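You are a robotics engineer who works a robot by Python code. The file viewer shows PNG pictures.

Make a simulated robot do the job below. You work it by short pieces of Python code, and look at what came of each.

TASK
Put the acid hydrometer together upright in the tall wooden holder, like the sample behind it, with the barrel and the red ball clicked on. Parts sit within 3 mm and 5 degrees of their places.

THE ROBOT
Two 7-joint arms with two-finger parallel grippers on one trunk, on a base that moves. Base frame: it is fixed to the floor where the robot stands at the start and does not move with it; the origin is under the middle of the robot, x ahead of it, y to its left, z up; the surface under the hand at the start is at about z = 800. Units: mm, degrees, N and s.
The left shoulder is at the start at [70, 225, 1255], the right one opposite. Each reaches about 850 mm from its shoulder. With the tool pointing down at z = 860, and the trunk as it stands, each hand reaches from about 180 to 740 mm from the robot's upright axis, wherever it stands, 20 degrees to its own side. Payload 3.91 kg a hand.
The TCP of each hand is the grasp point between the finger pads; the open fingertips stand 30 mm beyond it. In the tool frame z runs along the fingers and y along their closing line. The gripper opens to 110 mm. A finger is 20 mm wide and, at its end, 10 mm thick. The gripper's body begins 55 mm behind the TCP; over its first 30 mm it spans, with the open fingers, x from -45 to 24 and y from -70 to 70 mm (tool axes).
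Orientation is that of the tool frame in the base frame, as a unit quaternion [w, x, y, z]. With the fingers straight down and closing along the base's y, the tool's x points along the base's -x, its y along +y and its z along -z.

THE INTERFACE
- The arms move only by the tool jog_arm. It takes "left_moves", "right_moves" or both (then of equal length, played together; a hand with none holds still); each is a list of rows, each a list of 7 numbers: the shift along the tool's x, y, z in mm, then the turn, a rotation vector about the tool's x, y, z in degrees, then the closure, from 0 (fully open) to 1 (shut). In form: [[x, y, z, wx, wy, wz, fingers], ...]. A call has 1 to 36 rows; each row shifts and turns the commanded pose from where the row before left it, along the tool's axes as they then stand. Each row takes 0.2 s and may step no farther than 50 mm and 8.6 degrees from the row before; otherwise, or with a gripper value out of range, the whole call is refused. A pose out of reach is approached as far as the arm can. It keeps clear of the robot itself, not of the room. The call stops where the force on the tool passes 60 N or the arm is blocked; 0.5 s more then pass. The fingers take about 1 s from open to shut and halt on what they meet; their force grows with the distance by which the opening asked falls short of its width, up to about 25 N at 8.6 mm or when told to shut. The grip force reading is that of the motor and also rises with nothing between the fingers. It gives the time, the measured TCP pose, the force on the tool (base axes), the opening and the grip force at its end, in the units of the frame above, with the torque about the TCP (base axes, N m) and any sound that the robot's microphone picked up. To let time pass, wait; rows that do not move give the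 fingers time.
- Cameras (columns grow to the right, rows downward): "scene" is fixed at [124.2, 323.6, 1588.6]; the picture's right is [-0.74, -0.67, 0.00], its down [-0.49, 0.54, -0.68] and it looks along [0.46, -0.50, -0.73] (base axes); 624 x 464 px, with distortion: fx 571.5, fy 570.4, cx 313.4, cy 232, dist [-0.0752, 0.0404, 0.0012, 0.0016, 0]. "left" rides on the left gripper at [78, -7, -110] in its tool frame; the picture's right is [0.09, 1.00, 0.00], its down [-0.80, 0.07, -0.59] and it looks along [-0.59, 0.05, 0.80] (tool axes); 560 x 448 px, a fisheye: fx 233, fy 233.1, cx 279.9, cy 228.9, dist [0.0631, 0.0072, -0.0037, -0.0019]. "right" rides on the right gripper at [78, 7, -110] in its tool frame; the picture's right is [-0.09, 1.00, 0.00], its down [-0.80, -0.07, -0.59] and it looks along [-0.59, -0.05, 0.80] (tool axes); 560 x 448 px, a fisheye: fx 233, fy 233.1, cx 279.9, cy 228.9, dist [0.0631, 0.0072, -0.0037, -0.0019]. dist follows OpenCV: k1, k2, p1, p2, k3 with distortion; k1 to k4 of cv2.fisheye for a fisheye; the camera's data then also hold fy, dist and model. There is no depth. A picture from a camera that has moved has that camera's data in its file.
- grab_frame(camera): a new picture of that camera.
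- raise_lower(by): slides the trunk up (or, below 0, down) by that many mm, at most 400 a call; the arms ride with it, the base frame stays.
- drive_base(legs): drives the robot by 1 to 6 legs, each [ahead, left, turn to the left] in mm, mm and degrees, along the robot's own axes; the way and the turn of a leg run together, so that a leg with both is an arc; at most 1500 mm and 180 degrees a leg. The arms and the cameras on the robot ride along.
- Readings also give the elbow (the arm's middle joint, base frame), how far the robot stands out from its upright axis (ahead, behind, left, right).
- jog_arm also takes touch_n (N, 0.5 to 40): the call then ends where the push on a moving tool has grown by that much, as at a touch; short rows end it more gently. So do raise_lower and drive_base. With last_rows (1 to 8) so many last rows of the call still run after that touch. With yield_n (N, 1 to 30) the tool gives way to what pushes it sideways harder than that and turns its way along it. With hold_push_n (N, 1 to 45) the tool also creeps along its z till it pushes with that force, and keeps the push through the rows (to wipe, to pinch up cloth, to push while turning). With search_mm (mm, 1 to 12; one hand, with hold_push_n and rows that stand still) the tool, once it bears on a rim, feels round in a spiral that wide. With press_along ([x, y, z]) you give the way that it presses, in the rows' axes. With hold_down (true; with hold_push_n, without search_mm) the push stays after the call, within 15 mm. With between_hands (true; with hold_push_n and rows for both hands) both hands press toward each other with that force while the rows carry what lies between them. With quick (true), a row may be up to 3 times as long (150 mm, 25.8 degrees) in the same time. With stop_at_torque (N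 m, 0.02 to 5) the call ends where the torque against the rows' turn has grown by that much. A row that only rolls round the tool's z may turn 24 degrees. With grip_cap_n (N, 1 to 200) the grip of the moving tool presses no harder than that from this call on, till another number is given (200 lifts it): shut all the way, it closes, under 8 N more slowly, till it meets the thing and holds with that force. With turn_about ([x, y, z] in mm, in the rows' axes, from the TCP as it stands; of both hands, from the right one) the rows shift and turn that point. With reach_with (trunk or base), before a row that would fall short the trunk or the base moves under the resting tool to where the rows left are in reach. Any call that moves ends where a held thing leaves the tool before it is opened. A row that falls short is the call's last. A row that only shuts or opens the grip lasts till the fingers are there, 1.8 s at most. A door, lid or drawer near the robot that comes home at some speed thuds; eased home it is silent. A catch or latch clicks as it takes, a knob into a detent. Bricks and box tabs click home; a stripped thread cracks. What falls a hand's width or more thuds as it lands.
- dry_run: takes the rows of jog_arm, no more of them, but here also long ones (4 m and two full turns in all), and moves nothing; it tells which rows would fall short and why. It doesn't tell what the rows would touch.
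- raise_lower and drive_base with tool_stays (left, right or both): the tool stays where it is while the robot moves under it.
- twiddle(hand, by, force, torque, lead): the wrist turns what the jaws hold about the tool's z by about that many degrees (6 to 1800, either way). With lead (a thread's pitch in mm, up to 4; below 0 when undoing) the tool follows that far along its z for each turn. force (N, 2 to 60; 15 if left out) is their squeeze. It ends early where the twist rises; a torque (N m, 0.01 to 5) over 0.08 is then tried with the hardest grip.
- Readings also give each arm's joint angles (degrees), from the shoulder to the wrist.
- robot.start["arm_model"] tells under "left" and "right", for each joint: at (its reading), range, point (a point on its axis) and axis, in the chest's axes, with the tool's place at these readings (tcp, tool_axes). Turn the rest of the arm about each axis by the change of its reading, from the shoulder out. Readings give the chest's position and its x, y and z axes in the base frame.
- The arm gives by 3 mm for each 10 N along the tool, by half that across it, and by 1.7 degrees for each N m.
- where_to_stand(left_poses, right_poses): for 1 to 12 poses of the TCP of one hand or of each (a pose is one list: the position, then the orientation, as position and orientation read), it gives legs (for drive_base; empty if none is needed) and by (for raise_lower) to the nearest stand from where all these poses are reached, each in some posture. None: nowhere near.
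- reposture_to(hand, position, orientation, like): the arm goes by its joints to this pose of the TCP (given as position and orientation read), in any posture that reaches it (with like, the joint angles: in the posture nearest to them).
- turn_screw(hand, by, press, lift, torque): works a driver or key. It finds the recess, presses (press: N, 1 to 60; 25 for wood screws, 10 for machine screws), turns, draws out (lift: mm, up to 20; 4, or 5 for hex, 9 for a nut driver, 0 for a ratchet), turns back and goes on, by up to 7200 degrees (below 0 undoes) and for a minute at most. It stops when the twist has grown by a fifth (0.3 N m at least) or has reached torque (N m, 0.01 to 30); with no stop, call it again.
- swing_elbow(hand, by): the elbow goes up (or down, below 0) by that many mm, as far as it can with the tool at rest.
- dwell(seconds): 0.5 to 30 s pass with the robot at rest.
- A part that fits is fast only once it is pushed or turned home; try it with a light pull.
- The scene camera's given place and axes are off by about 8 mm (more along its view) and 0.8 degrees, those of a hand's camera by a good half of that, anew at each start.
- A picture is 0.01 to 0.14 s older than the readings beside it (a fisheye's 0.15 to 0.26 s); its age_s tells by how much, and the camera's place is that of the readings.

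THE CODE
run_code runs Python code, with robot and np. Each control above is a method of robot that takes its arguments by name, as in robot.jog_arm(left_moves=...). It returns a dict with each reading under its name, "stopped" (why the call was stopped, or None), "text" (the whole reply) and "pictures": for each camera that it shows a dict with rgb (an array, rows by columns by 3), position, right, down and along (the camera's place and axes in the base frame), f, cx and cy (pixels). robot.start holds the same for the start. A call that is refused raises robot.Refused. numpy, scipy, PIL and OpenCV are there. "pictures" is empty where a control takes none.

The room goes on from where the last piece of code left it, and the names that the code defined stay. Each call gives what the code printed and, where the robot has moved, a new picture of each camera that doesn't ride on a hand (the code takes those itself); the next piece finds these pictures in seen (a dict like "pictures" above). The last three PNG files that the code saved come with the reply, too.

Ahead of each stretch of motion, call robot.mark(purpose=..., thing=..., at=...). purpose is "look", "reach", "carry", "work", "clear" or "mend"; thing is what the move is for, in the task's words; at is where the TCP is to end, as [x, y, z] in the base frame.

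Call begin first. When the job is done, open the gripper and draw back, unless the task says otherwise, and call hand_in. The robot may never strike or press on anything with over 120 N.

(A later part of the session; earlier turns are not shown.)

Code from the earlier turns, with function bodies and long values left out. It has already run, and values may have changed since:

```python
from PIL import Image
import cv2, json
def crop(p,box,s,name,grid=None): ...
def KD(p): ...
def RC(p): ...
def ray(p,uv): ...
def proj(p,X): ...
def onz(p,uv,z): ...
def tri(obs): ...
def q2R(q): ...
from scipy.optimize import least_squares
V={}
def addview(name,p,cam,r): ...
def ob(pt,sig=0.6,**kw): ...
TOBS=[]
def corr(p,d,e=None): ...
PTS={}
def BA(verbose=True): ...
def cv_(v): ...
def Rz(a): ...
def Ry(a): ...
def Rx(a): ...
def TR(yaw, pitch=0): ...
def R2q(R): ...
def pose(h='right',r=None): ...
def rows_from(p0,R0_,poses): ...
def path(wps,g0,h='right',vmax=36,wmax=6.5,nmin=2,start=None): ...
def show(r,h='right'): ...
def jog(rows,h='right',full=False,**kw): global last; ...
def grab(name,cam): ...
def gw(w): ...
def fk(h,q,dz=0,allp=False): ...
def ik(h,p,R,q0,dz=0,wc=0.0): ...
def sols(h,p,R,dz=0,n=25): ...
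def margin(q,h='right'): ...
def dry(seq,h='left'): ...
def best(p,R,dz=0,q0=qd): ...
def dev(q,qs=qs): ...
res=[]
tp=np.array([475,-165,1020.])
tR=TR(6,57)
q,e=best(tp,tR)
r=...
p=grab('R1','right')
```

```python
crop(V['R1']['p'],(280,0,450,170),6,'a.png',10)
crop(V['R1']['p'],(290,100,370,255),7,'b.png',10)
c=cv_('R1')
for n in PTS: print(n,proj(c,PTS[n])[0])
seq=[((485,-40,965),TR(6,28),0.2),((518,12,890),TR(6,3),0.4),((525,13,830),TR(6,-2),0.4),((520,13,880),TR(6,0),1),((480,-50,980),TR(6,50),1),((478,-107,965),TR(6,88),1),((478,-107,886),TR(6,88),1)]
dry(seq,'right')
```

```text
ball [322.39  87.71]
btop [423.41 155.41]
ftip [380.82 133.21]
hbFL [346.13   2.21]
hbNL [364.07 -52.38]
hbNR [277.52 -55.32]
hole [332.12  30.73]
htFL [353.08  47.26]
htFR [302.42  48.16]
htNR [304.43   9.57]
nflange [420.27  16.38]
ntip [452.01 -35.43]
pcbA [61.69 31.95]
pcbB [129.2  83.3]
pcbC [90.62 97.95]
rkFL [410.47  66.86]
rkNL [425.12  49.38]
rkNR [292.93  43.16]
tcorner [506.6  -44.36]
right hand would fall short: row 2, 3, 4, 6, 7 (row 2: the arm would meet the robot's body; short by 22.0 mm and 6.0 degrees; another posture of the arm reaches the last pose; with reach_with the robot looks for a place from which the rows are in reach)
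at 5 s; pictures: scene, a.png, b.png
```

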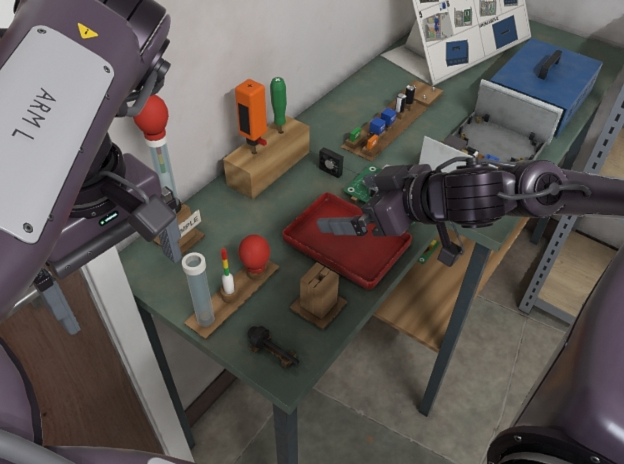

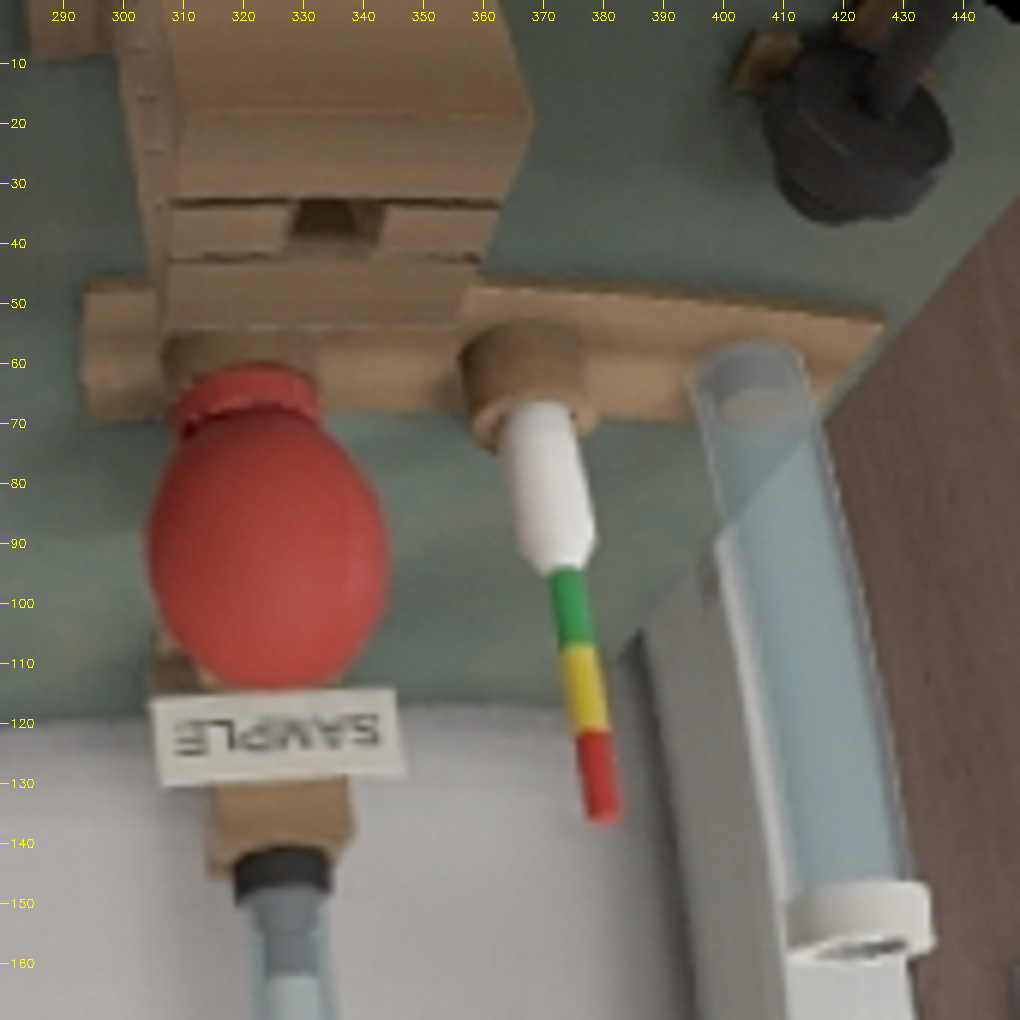

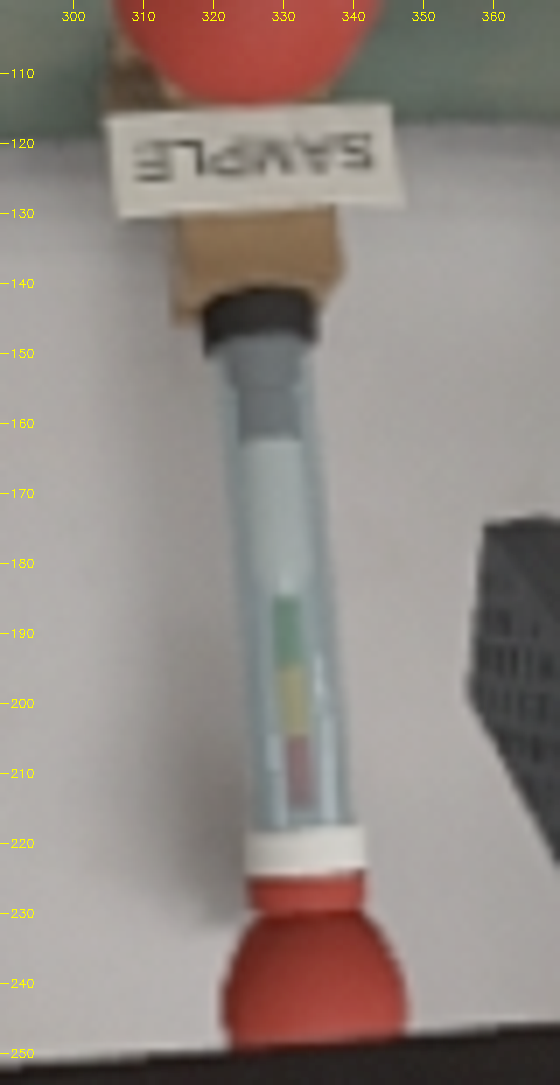

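```python
crop(V['R1']['p'],(60,40,160,120),10,'a.png',5)
ob('hole',0.5,R1=(335.4,37.6))
ob('htFR',R1=(306.8,54.3)); ob('htFL',R1=(356,53.5)); ob('htNR',R1=(309,18.7))
ob('htNL',1.0,R1=(368.7,19.5),S0=(321.7,292.8),R0=(334,125.5),L0=(128.7,115.5))
ob('rkNL',R1=(426.7,53.7)); ob('rkNR',R1=(293.3,47.7))
ob('ball',0.8,R1=(324.3,91.5)); ob('ftip',R1=(380,135.5)); ob('btop',0.6,R1=(423.3,157.5))
ob('f_ry',0.5,R1=(378.5,121.3),S0=(224.3,259.3),L0=(166.3,191.3))
ob('f_yg',0.5,R1=(376,107),S0=(225.5,268.3),L0=(170.3,186.3))
BA()
for dz in (60,100,140):
    print('dz',dz)
    o=np.array([0,0,-dz])
    seq=[(o+(485,-40,965),TR(6,28),0.2),(o+(518,12,880),TR(6,3),0.4),(o+(525,13,830),TR(6,-2),0.4),(o+(520,13,870),TR(6,0),1),(o+(490,-40,960),TR(6,50),1),(o+(478,-107,965),TR(6,88),1),(o+(478,-107,886),TR(6,88),1)]
    dry(seq,'right')
```

```text
cost 24.97932452236328 198
scene [ 0.34 -0.6  -1.03 -0.31  0.05  0.67] [2.74 2.65 2.29 0.19 0.21 0.17]
left [ 4.3  -1.78 -2.45 -0.01  0.81  0.02] [0.81 0.8  1.03 0.25 0.22 0.15]
right [ 1.06  3.13  3.17  0.43 -0.49 -0.25] [0.72 0.8  0.9  0.24 0.18 0.17]
L0 [ 0.04 -0.21  0.17  0.05  0.01  0.02]
R0 [ 0.06  0.21  0.04 -0.03  0.02 -0.02]
R1 [-0.22 -0.1  -0.21 -0.01 -0.02  0.01]
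ball [624.7  -79.83 861.68] [1.99 1.15 1.83]
btop [608.75  46.56 956.82] [1.65 1.42 1.38]
f_ry [615.78 -12.3  906.29] [1.47 1.04 1.29]
f_yg [615.75 -12.21 885.33] [1.56 1.08 1.4 ]
ftip [616.6  -13.08 926.17] [1.49 1.08 1.3 ]
hbFL [530.17 -66.87 804.67] [3.25 3.61 6.88]
hbNL [459.48 -71.82 806.  ] [1.66 1.28 2.59]
hbNR [ 467.04 -142.71  803.81] [1.76 1.39 2.81]
hole [ 497.29 -103.77  880.47] [1.32 0.77 1.32]
htFL [516.27 -79.19 880.44] [1.39 0.88 1.33]
htFR [ 521.22 -123.38  880.84] [1.51 0.82 1.44]
htNL [473.63 -83.9  879.08] [1.49 1.03 1.68]
htNR [ 478.05 -128.37  879.96] [1.48 0.77 1.6 ]
nflange [517.26  13.4  818.97] [2.75 2.16 4.91]
ntip [442.53   4.93 816.39] [1.57 1.22 2.34]
pcbA [ 502.49 -366.65  812.67] [2.04 2.24 3.55]
pcbB [ 636.78 -352.82  813.53] [2.7  2.26 3.61]
pcbC [ 645.19 -432.2   813.77] [3.72 5.08 5.43]
rkFL [632.44  75.89 808.18] [ 6.67  3.59 11.24]
rkNL [584.55  70.47 806.71] [1.75 1.31 1.83]
rkNR [ 604.   -117.11  805.4 ] [2.12 1.09 2.09]
tcorner [406.02  59.54 801.01] [2.27 2.09 4.72]
[('S0', 'btop', [0.0, 1.2]), ('S0', 'tcorner', [-1.1, 0.5]), ('L0', 'tcorner', [-1.4, -0.2]), ('R0', '[-10. -55.  30.]', [1.7, 0.6])]
dz 60
every row is in reach
dz 100
every row is in reach
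dz 140
every row is in reach
at 5 s; pictures: scene, a.png
```

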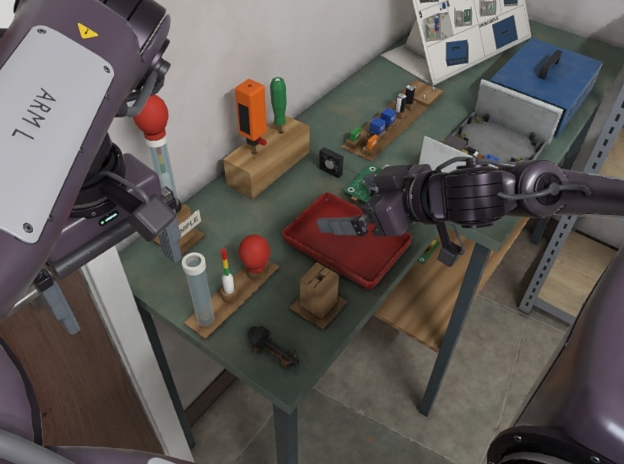

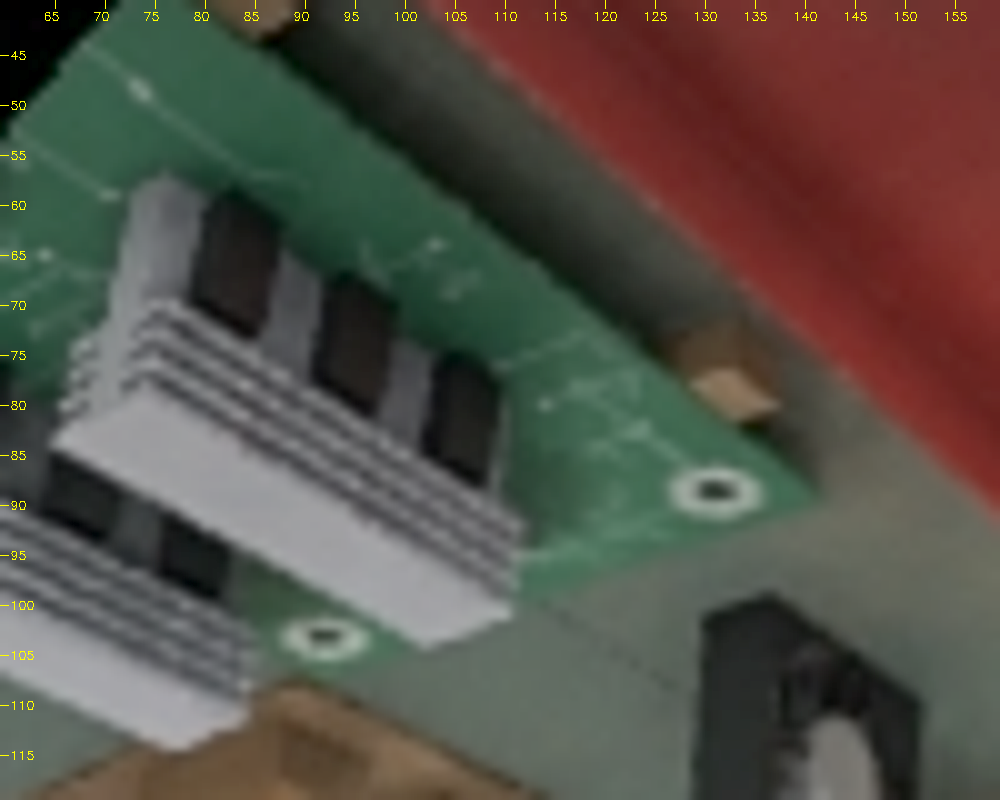

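```python
ob('pcbB',0.3,R1=(131,88.5)); ob('pcbC',0.3,R1=(92,103.2))
BA(False)
robot.mark(purpose='reach',thing='black nozzle of the hydrometer',at=[523,14,838])
r=robot.raise_lower(by=100,tool_stays='right'); last=r; show(r); print(r['trunk travel left (down, up)'])
seq=[((490,-30,945),TR(6,25),0.2),((518,12,885),TR(6,3),0.4),((523,14,838),TR(6,-1),0.4),((520,13,875),TR(6,0),1),((490,-40,965),TR(6,50),1),((478,-106,975),TR(6,89),1),((478,-106,893),TR(6,89),1)]
dry(seq,'right')
```

```text
t 6.7 stopped None pos [ 475.3 -165.4 1017.8] z [0.832, 0.088, -0.547] y [-0.104, 0.995, 0.003] F [-1.3, 0.3, -0.2] M [-0.02, 0.0, 0.02] w 109.7 gf 0.0 J [3.2, 53.8, -49.6, 125.8, 24.7, -49.8, 42.4] chest [4.4, -0.7, 1353.5]
[-850.0, 90.0]
every row is in reach
at 7 s; pictures: scene
```

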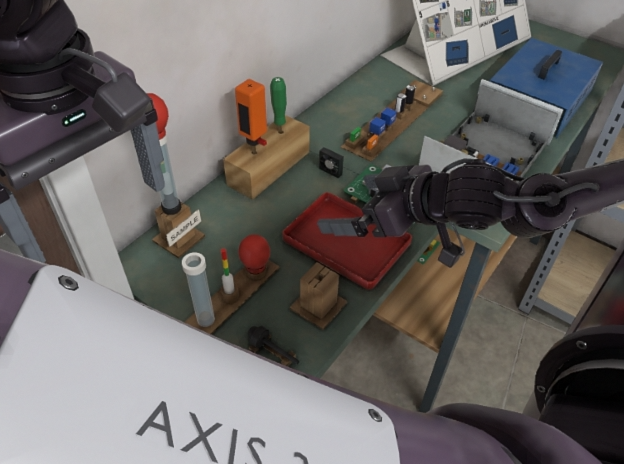

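```python
rows=path([((492,-35,955),TR(6,22),gw(70))],0.0)
print(len(rows))
r=jog(rows)
p=grab('R2','right'); s=grab('S2','scene')
Image.fromarray(p['rgb']).resize((1120,896),Image.LANCZOS).save('a.png')
c=cv_('R2')
for n in PTS: print(n,proj(c,PTS[n])[0])
```

```text
8
t 9.3 stopped None pos [491.6 -33.8 956.9] z [0.374, 0.034, -0.927] y [-0.105, 0.994, -0.006] F [-0.5, 0.7, -0.7] M [-0.01, 0.03, -0.01] w 73.8 gf 0.1 J [9.6, 7.5, -32.5, 101.6, -15.1, -85.5, 42.6] chest [5.5, 0.6, 1354.5]
  > right joints allow a turn about the tool's z of: [190.0, -350.0]
ball [235.04 213.51]
btop [349.95 278.32]
ftip [291.2  256.66]
hbFL [240.88 122.75]
hbNL [229.53  61.35]
hbNR [159.98  75.81]
hole [185.19 143.37]
htFL [218.49 159.02]
htFR [171.7  166.32]
htNR [149.82 126.62]
nflange [316.47 120.11]
ntip [317.32  47.35]
pcbA [ 28.36 140.73]
pcbB [ 83.36 199.58]
pcbC [ 56.33 205.29]
rkFL [345.11 185.51]
rkNL [349.99 160.86]
rkNR [209.14 171.27]
tcorner [380.55  12.39]
f_ry [290.89 240.36]
f_yg [289.89 224.72]
htNL [203.32 115.38]
at 9 s; pictures: scene, a.png
```

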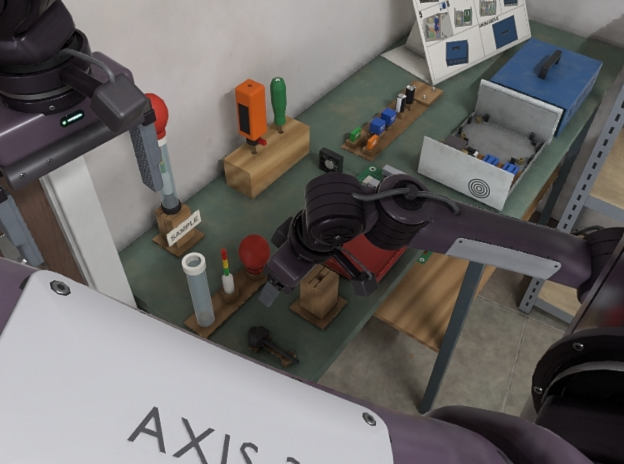

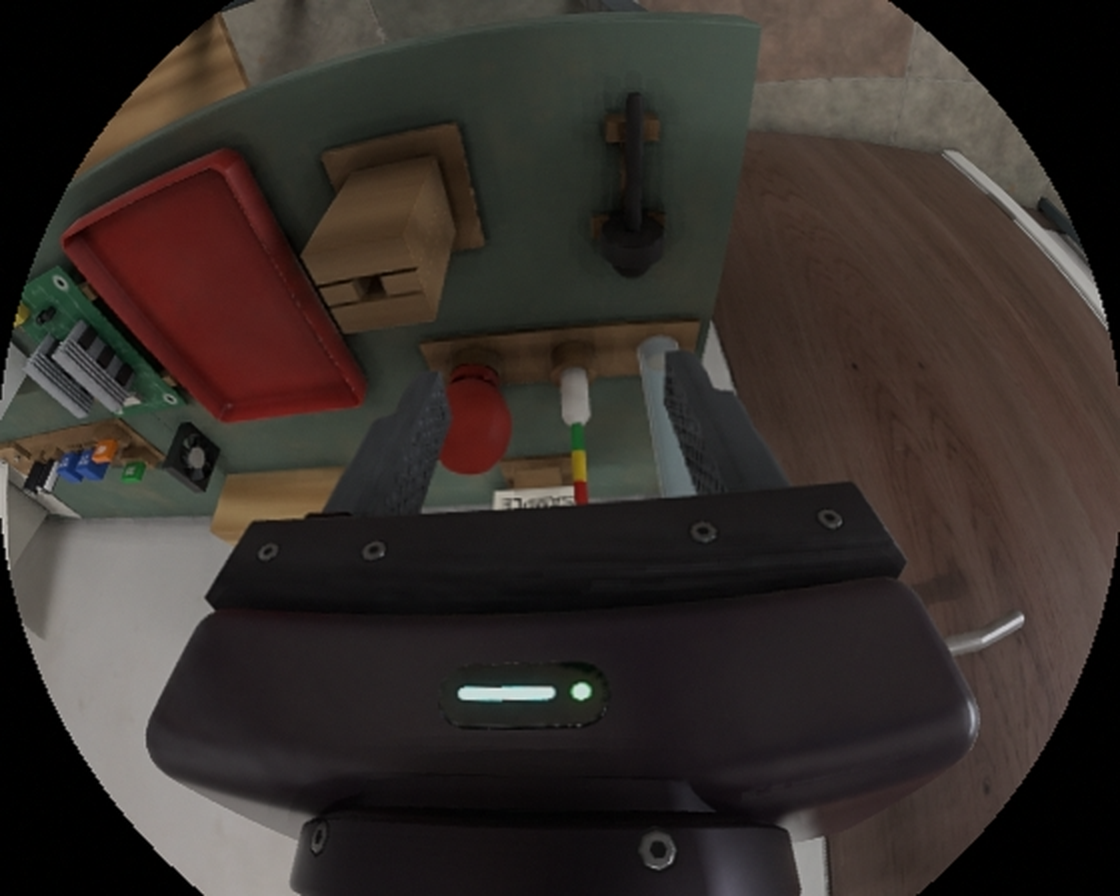

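```python
p=grab('R2','right')
crop(p,(140,50,260,175),8,'a.png',5)
crop(p,(280,35,355,145),10,'b.png',5)
crop(p,(200,150,360,260),7,'c.png',5)
```

```text
at 9 s; pictures: a.png, b.png, c.png
```

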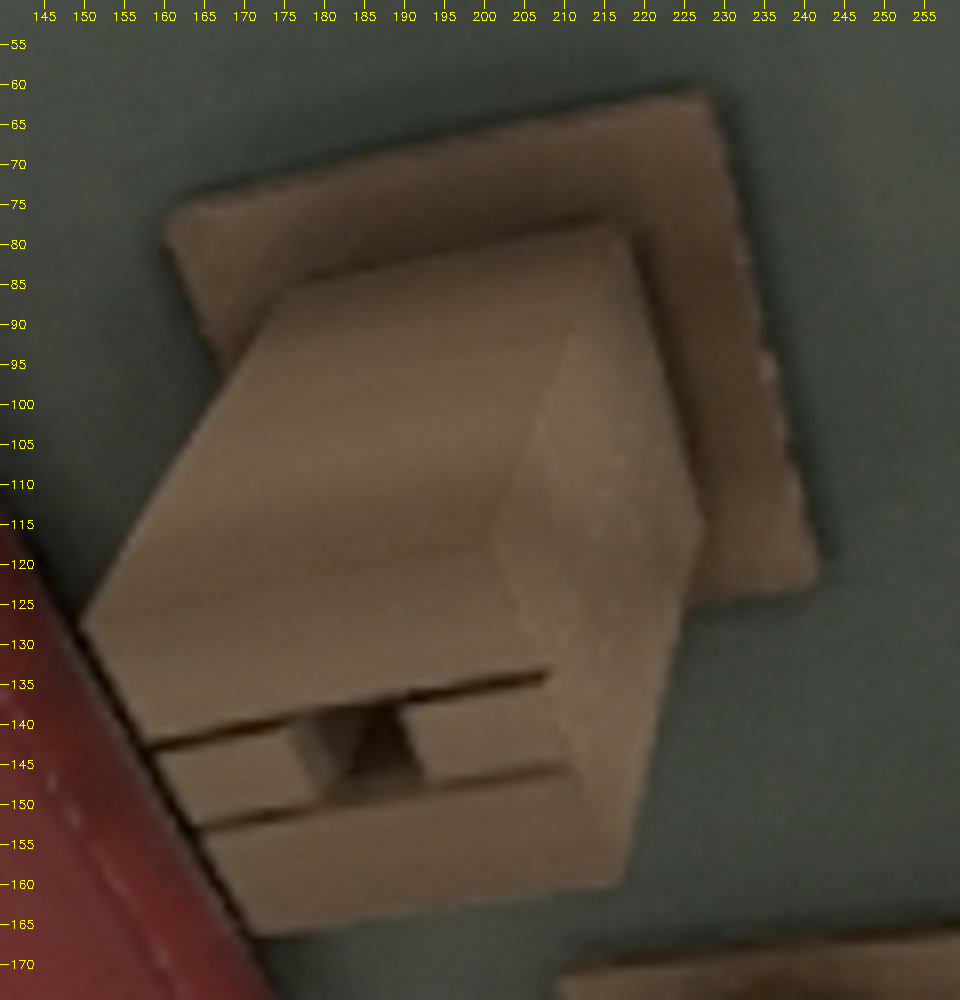

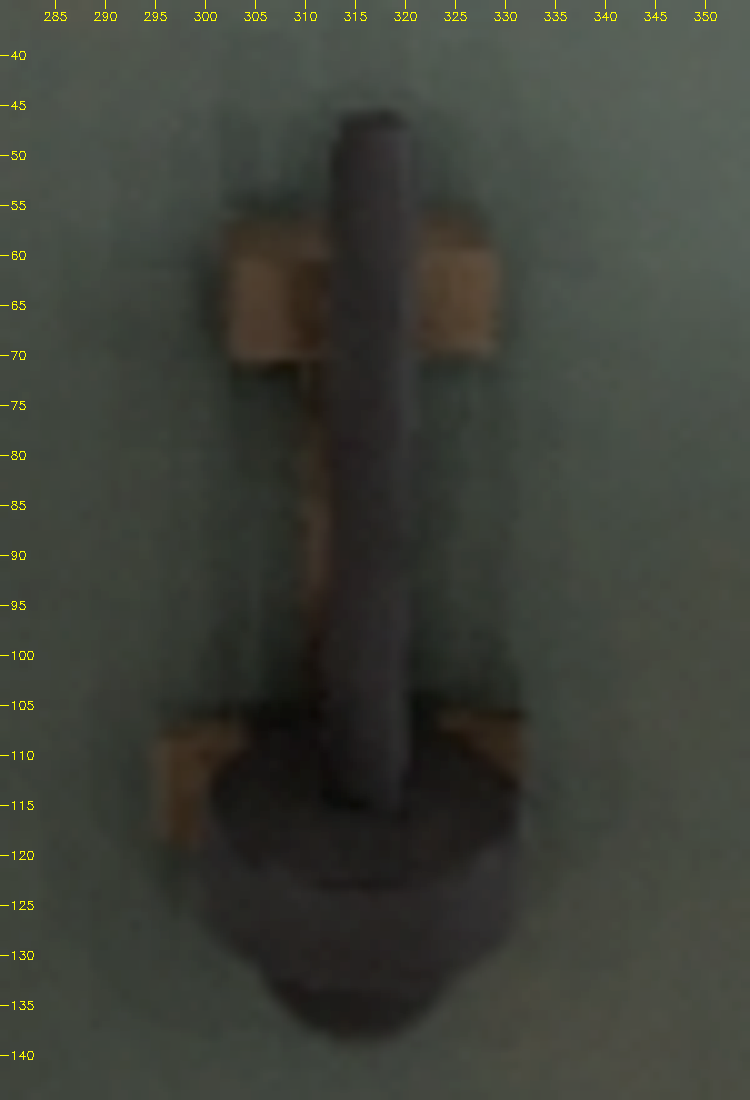

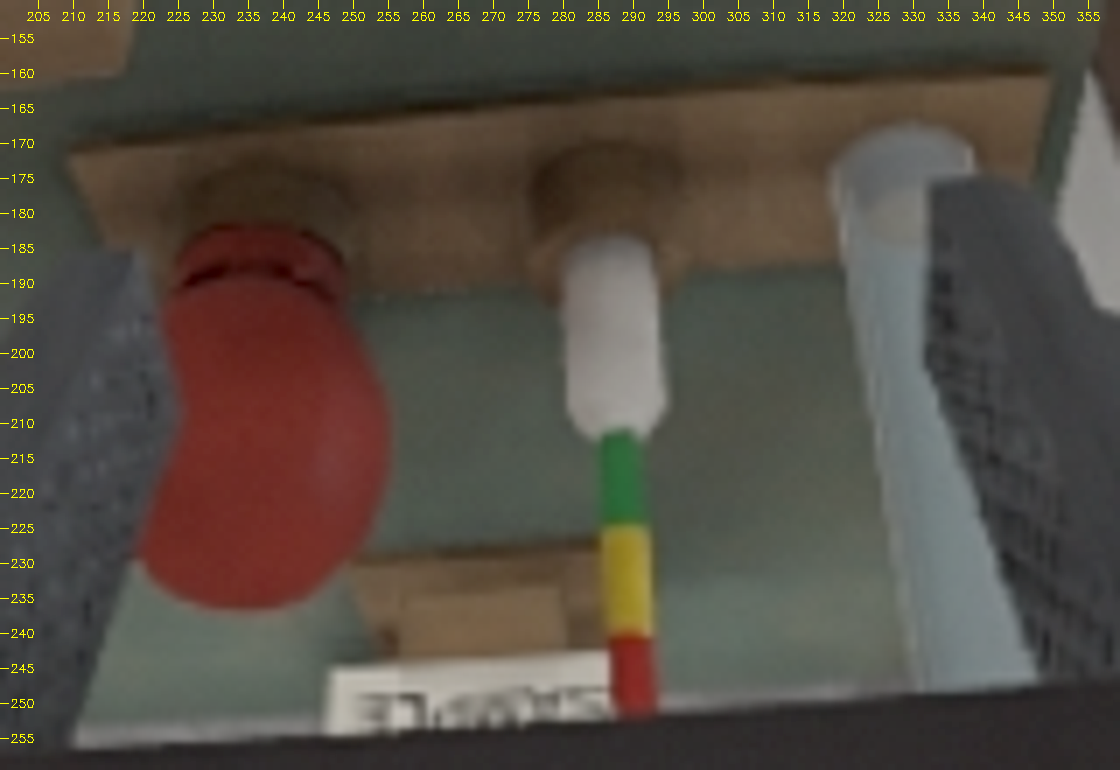

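```python
ob('hole',0.4,R2=(184.7,143.6)); ob('hbNL',R2=(228.3,61.3)); ob('hbNR',R2=(159.6,76.3)); ob('hbFL',R2=(242.3,122.5))
ob('htNR',R2=(149.4,127.3)); ob('htFR',R2=(171.3,167)); ob('htFL',R2=(217.6,159.6)); ob('htNL',1.0,R2=(201.5,116.5))
ob('rkNL',R2=(349.5,160.3)); ob('rkNR',R2=(209,171.5)); ob('f_ry',0.5,R2=(289.6,240.2)); ob('f_yg',0.5,R2=(288.8,224.6))
ob('ntip',R2=(316.8,46.7))
# slots ends on the holder top
ob('s1',0.4,R2=(208.3,133.8),R1=(362.7,33.7),R0=(334.6,134.8),S0=(313,287.3))
ob('s2',0.4,R2=(210.7,145.5),R1=(359.5,42.6),R0=(335.3,141),S0=(307.5,283.5))
ob('s3',0.4,R2=(158.2,143),R1=(308,33.4),R0=(310,138.2))
ob('s4',0.4,R2=(164,153.3),R1=(307.5,42.6),R0=(311,144.3),S0=(324.3,266.3))
TOBS[:]=[t for t in TOBS]
BA()
def ring(c,a,r,n=48):
    a=np.array(a,float);a/=np.linalg.norm(a); u=np.cross(a,[0.3,0.9,0.1]);u/=np.linalg.norm(u); v=np.cross(a,u)
    t=np.linspace(0,2*np.pi,n); return np.array(c)+r*(np.outer(np.cos(t),u)+np.outer(np.sin(t),v))
def over(v,curves,box,s,gamma=0.6,cam=None,flip=False):
    c=cam or cv_(v); x0,y0,x1,y1=box
    a=np.array(Image.fromarray(V[v]['p']['rgb']).crop(box).resize(((x1-x0)*s,(y1-y0)*s),Image.BICUBIC)).astype(float)
    a=(255*(a/255)**gamma).astype(np.uint8).copy()
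    for cu in curves:
        uv=(proj(c,cu)-[x0-.5,y0-.5])*s-.5
        cv2.polylines(a,[np.round(uv*16).astype(np.int32)],False,(0,255,255),1,cv2.LINE_AA,4)
    return a
def side(ims,name):
    H=max(i.shape[0] for i in ims); Image.fromarray(np.hstack([np.pad(i,((0,H-i.shape[0]),(0,4),(0,0))) for i in ims])).save(name)
def rev(o,a,prof): 
    a=np.array(a,float)/np.linalg.norm(a); return [ring(np.array(o)+a*z,a,r) for z,r in prof]
ax=np.array([np.cos(np.radians(6.2)),np.sin(np.radians(6.2)),0])
nprof=[(0,4),(70,4),(70,15),(84,15),(84,10),(96,10)]
cu=rev(PTS['ntip'],ax,nprof)
side([over('R2',cu,(290,35,345,145),8),over('R1',cu,(395,0,450,50),8)],'a.png')
side([over('S0',cu,(240,318,305,375),9),over('R0',cu,(355,95,390,155),9),over('L0',cu,(172,85,205,145),9)],'b.png')
```

```text
cost 33.26563983775246 264
scene [ 1.18 -0.12 -0.   -0.38  0.08  0.72] [2.3  2.33 1.95 0.16 0.16 0.14]
left [ 4.42 -1.78 -2.44 -0.01  0.86  0.07] [0.65 0.73 1.02 0.21 0.16 0.14]
right [ 1.52  2.88  3.3   0.49 -0.39 -0.18] [0.63 0.68 0.73 0.2  0.16 0.13]
L0 [ 0.02 -0.28  0.16  0.06  0.01  0.02]
R0 [ 0.11  0.34 -0.   -0.05  0.02 -0.03]
R1 [-0.13 -0.36 -0.27  0.02 -0.04  0.03]
R2 [-0.12  0.27  0.03 -0.02  0.01  0.01]
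ball [624.93 -80.48 861.71] [1.63 1.   1.59]
btop [609.01  45.76 956.58] [1.5  1.21 1.22]
f_ry [616.12 -13.32 906.  ] [1.18 0.73 0.99]
f_yg [616.08 -13.18 885.09] [1.24 0.75 1.06]
ftip [616.89 -13.81 925.99] [1.24 0.88 1.13]
hbFL [528.17 -65.01 808.45] [1.76 1.08 2.59]
hbNL [459.54 -72.61 806.29] [1.25 0.88 2.19]
hbNR [ 467.33 -142.96  804.47] [1.32 1.2  2.23]
hole [ 497.52 -104.14  880.47] [0.94 0.61 0.87]
htFL [516.49 -79.76 880.66] [1.04 0.65 0.97]
htFR [ 521.54 -123.79  881.01] [1.09 0.69 1.01]
htNL [473.75 -84.69 879.67] [1.12 0.75 1.24]
htNR [ 478.38 -128.73  880.03] [1.02 0.66 0.99]
nflange [517.32  12.75 819.25] [2.55 2.03 4.78]
ntip [442.28   4.41 816.83] [1.12 0.8  1.72]
pcbA [ 502.62 -366.5   813.91] [1.35 1.61 2.13]
pcbB [ 636.62 -352.49  814.97] [1.56 1.45 1.69]
pcbC [ 644.76 -431.15  815.71] [2.   2.33 2.08]
rkFL [632.32  75.27 808.49] [ 6.56  3.4  11.03]
rkNL [584.77  69.66 806.36] [1.35 0.93 1.38]
rkNR [ 604.39 -117.65  805.49] [1.59 0.91 1.55]
s1 [490.6  -82.99 879.25] [0.93 0.6  0.86]
s2 [501.05 -82.36 880.65] [0.97 0.62 0.89]
s3 [ 494.63 -126.88  880.09] [0.99 0.61 0.88]
s4 [ 505.74 -125.48  880.39] [0.98 0.61 0.87]
tcorner [406.17  58.74 801.22] [2.07 1.95 4.58]
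[('S0', 'btop', [0.0, 1.2]), ('S0', 'tcorner', [-1.2, 0.5]), ('L0', 'tcorner', [-1.5, -0.1]), ('R0', '[-10. -55.  30.]', [1.5, 0.6]), ('R0', '[-10.  55.  30.]', [-0.8, 1.1])]
at 9 s; pictures: a.png, b.png
```

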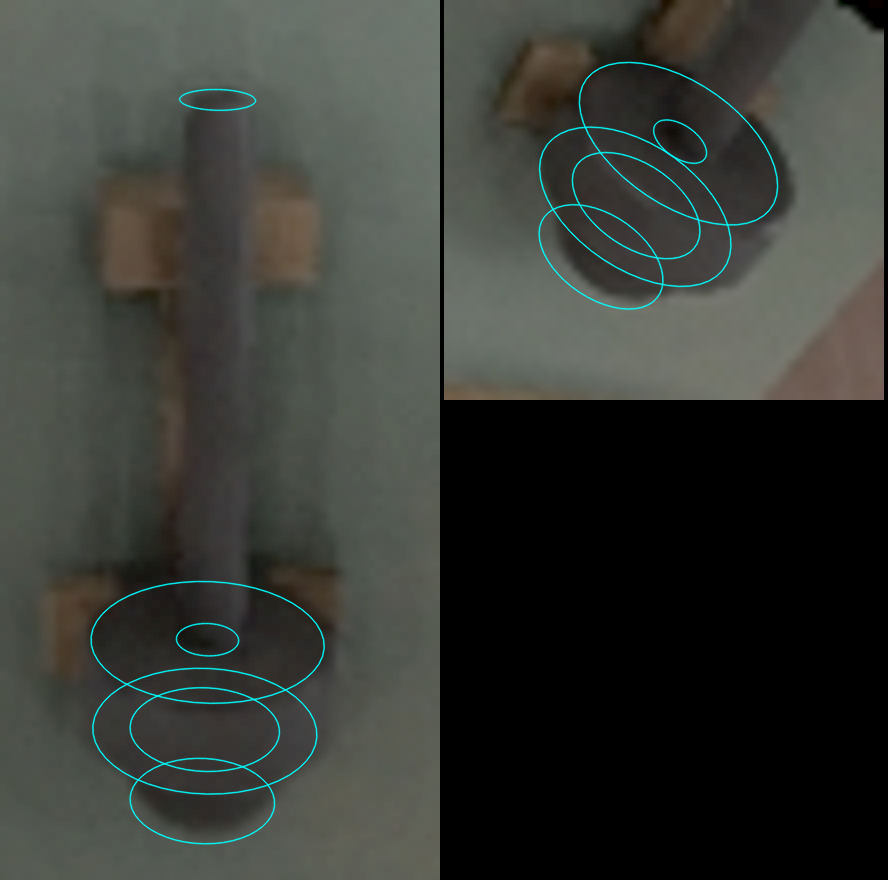

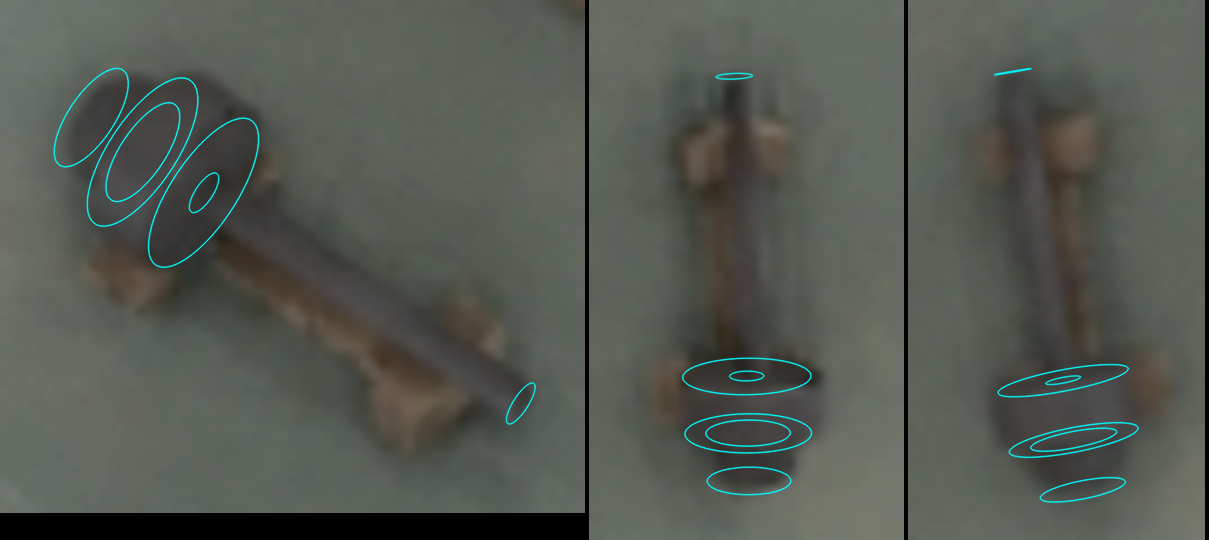

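```python
def sdf_cyls(X,o,a,cyls):
    d=X-o; z=d@a; r=np.linalg.norm(d-np.outer(z,a),axis=1); out=[]
    for z0,z1,R in cyls:
        dz=np.abs(z-(z0+z1)/2)-(z1-z0)/2; dr=r-R
        out.append(np.minimum(np.maximum(dz,dr),0)+np.hypot(np.maximum(dz,0),np.maximum(dr,0)))
    return np.min(out,axis=0)
def sil_res(rays,o,a,cyls,span=130):
    res=[]
    for O,D in rays:
        t0=(o-O)@D; t=t0+np.arange(-span,span,0.25); res.append(sdf_cyls(O+np.outer(t,D),o,a,cyls).min())
    return np.array(res)
sil={'R2':[(312.7,52.5),(321,52.5),(312,104.5),(320.5,104.5),(316.7,45.5),(299.5,122.5),(331.7,119.5),(302.5,129),(328.5,129),(315,138.5),(307,134.5),(322.5,135)],
'R1':[(438,22.5),(436,28),(432,33.5),(426,36),(418,36.7),(411,32),(407,22),(408,15),(435,15.5),(438,3),(428.5,1)],
'S0':[(247.3,333),(253,325.7),(261,325.5),(268,331),(250,341.5),(277,345.3),(275,352),(298.7,361)],
'R0':[(380.5,139),(365,139),(373,148.8),(370.5,102.8)],'L0':[(180.7,130),(190,139.3),(183.3,92.3)]}
rays=[ray(cv_(v),uv) for v in sil for uv in sil[v]]
def nz(x):
    a=np.array([np.cos(np.radians(x[3])),np.sin(np.radians(x[3])),0]); return x[:3],a,[(-x[4],0,x[5]),(0,x[6],x[7]),(0,x[6]+x[8],x[9])]
x0=np.array([511,13,819,6.2,70,4,14,16,10,10.])
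s=least_squares(lambda x:np.r_[sil_res(rays,*nz(x)),0.1*(x-x0)],x0,loss='soft_l1',f_scale=.5,diff_step=1e-4)
print(s.x,s.fun[:len(rays)].round(1)); NZ=s.x.copy()
o,a,cy=nz(NZ); cu=rev(o,a,[(z,r) for z0,z1,r in cy for z in (z0,z1)])
side([over('R2',cu,(290,35,345,145),8),over('R1',cu,(395,0,450,50),8),over('S0',cu,(240,318,305,375),8)],'a.png')
c=cv_('R2'); 
for z in (806,810,814): print(z,onz(c,(295,107),z),onz(c,(332.2,106),z),onz(c,(295.3,119),z))
print(tri([(cv_('S0'),(248.5,347.5)),(cv_('L0'),(200.3,130)),]), tri([(cv_('R2'),(295,107)),(cv_('R1'),(405,4.5))]))
```

```text
[511.22  12.17 817.38   6.44  69.42   4.16  12.52  16.69  12.12   9.34] [-0.7 -0.5 -0.2  0.3  0.2  0.3 -0.  -0.1 -0.5  0.1  0.  -0.6 -0.1 -0.1  0.2  0.3 -0.3 -1.  -0.3 -0.3  0.2 -1.2  1.8 -0.4  0.5  0.5 -0.9 -0.7  0.2  1.7 -0.2
  0.6 -1.2  0.6 -0.2  0.6  0.3  0.1]
806 [510.06  -8.45 806.  ] [506.72  30.97 806.  ] [525.13  -7.02 806.  ]
810 [507.8   -8.94 810.  ] [504.52  29.77 810.  ] [522.6   -7.53 810.  ]
814 [505.53  -9.43 814.  ] [502.31  28.58 814.  ] [520.07  -8.05 814.  ]
(array([520.83,  33.75, 807.63]), [array([ 0.1, -0.1]), array([0.2, 0. ])]) (array([511.98,  -8.17, 803.16]), [array([-0.1,  0.2]), array([ 0.1, -0.2])])
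at 9 s; pictures: a.png
```

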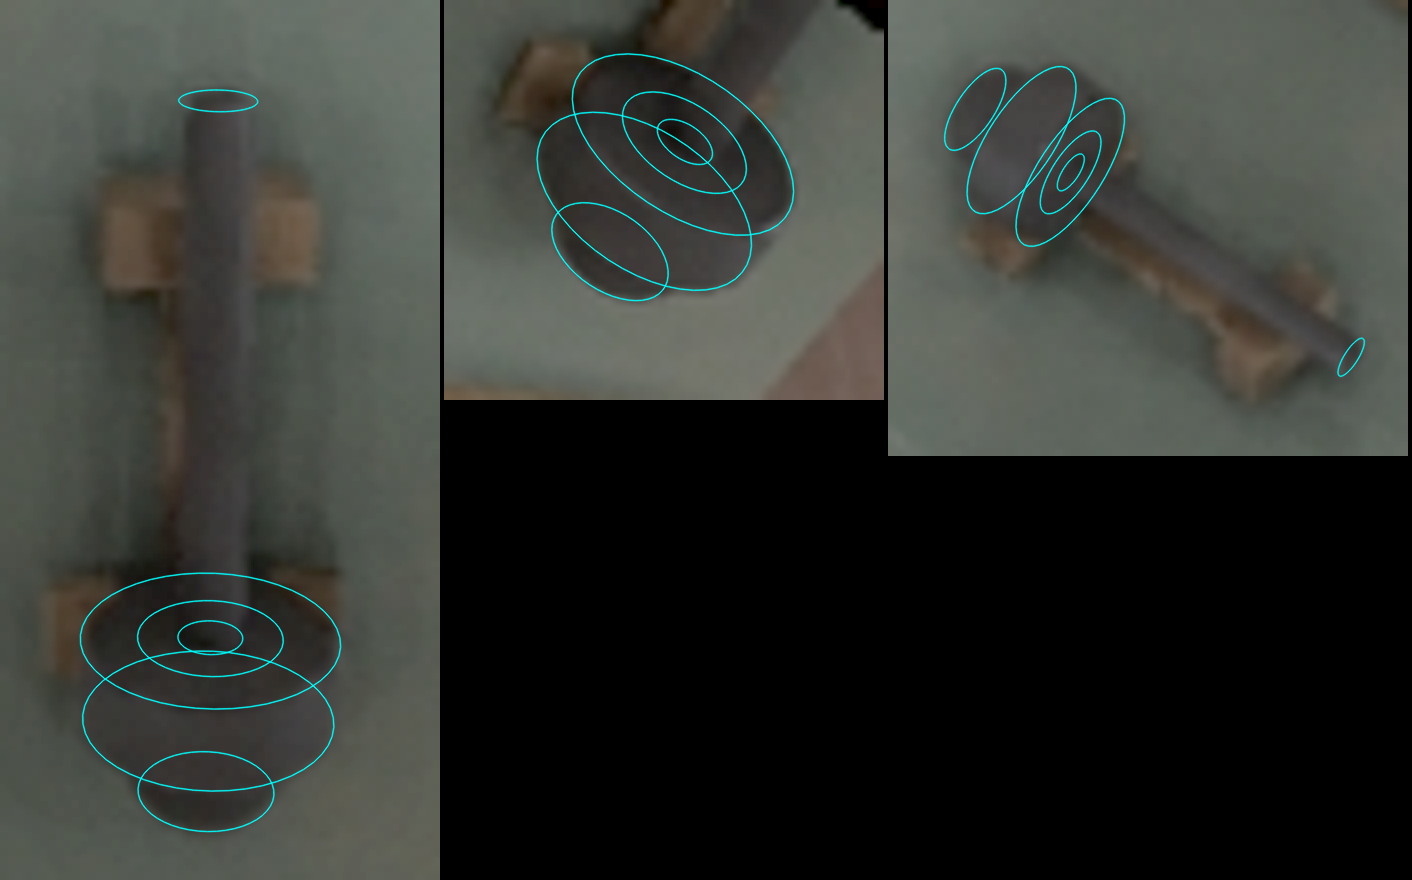

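```python
o,a,cy=nz(NZ)
G=o+11.5*a; G[2]=841
RG=TR(6.4,0)
rows=path([(G+[0,0,38],RG,gw(54))],gw(70),vmax=28)
print(len(rows),G); print(robot.dry_run(right_moves=rows)['text'])
r=jog(rows)
p=grab('R3','right')
Image.fromarray(p['rgb']).resize((1120,896),Image.LANCZOS).save('a.png')
side([over('R3',cu,(230,40,330,230),5)],'b.png')
```

```text
6 [522.64  13.46 841.  ]
every row is in reach
t 12.6 stopped None pos [522.7  12.  880.2] z [0.004, 0.0, -1.0] y [-0.112, 0.994, -0.0] F [-0.9, -0.1, 0.3] M [0.01, -0.01, 0.01] w 54.7 gf 0.0 J [26.6, -9.9, -21.5, 60.4, -35.7, -88.0, 52.7] chest [5.8, 1.9, 1355.3]
  > right joints allow a turn about the tool's z of: [0.0, -340.0]
at 13 s; pictures: scene, a.png, b.png
```

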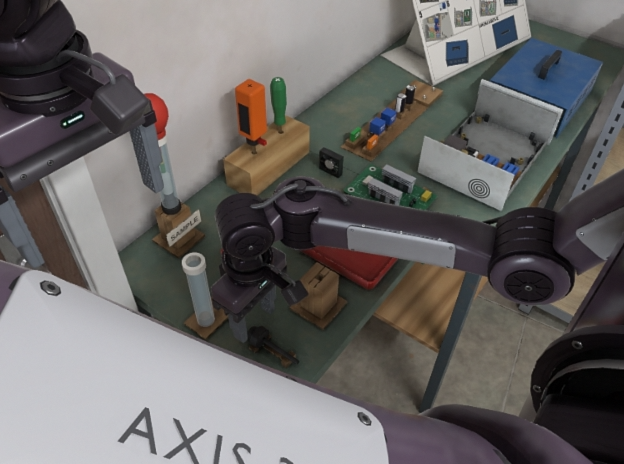

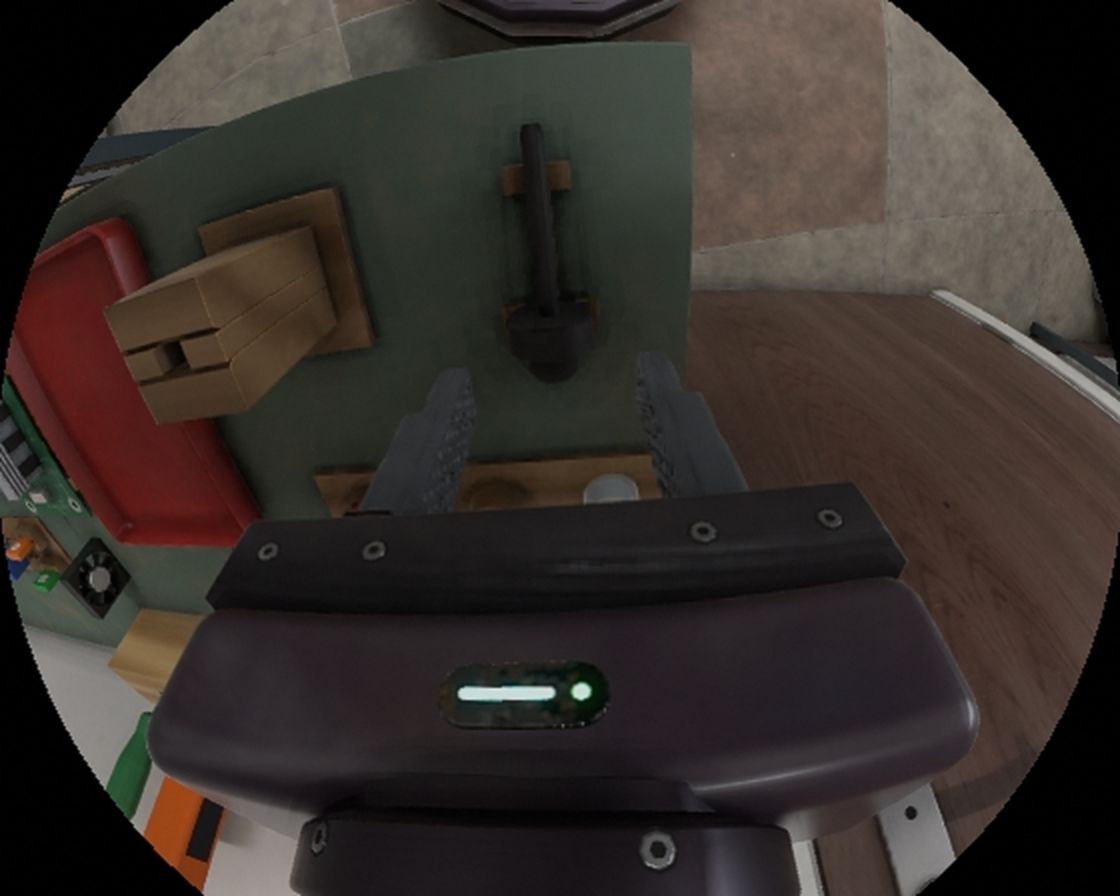

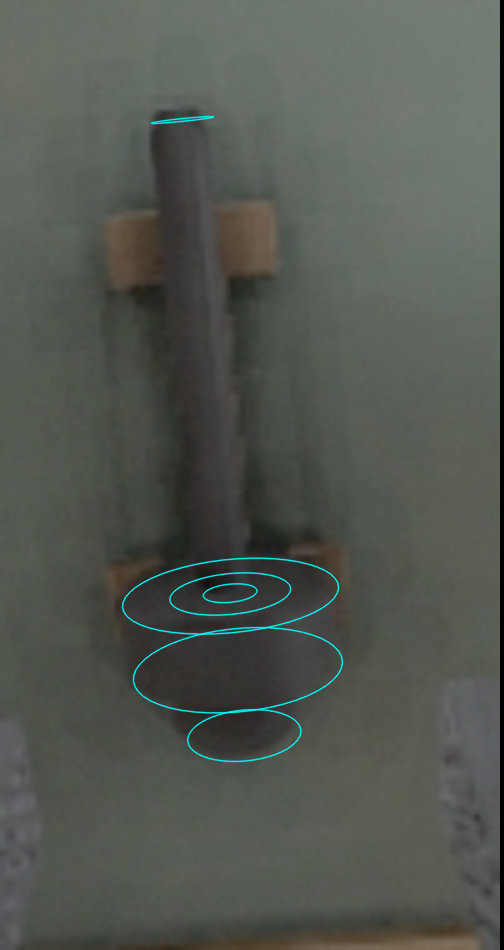

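```python
r=robot.grab_frame(camera='right'); print(r['text'][:1500]); print(r['pictures']['right']['position'],V['R3']['p']['position'], pose()[0]+pose()[1]@[78,7,-110])
p=V['R3']['p']
crop(p,(45,85,195,220),7,'a.png',5)
crop(p,(205,165,350,260),7,'b.png',5)
crop(p,(240,50,310,200),7,'c.png',5)
```

```text
taken
[444.8  11.  990.7] [444.8  11.  990.7] [443.97  10.21 989.89]
at 13 s; pictures: a.png, b.png, c.png
```

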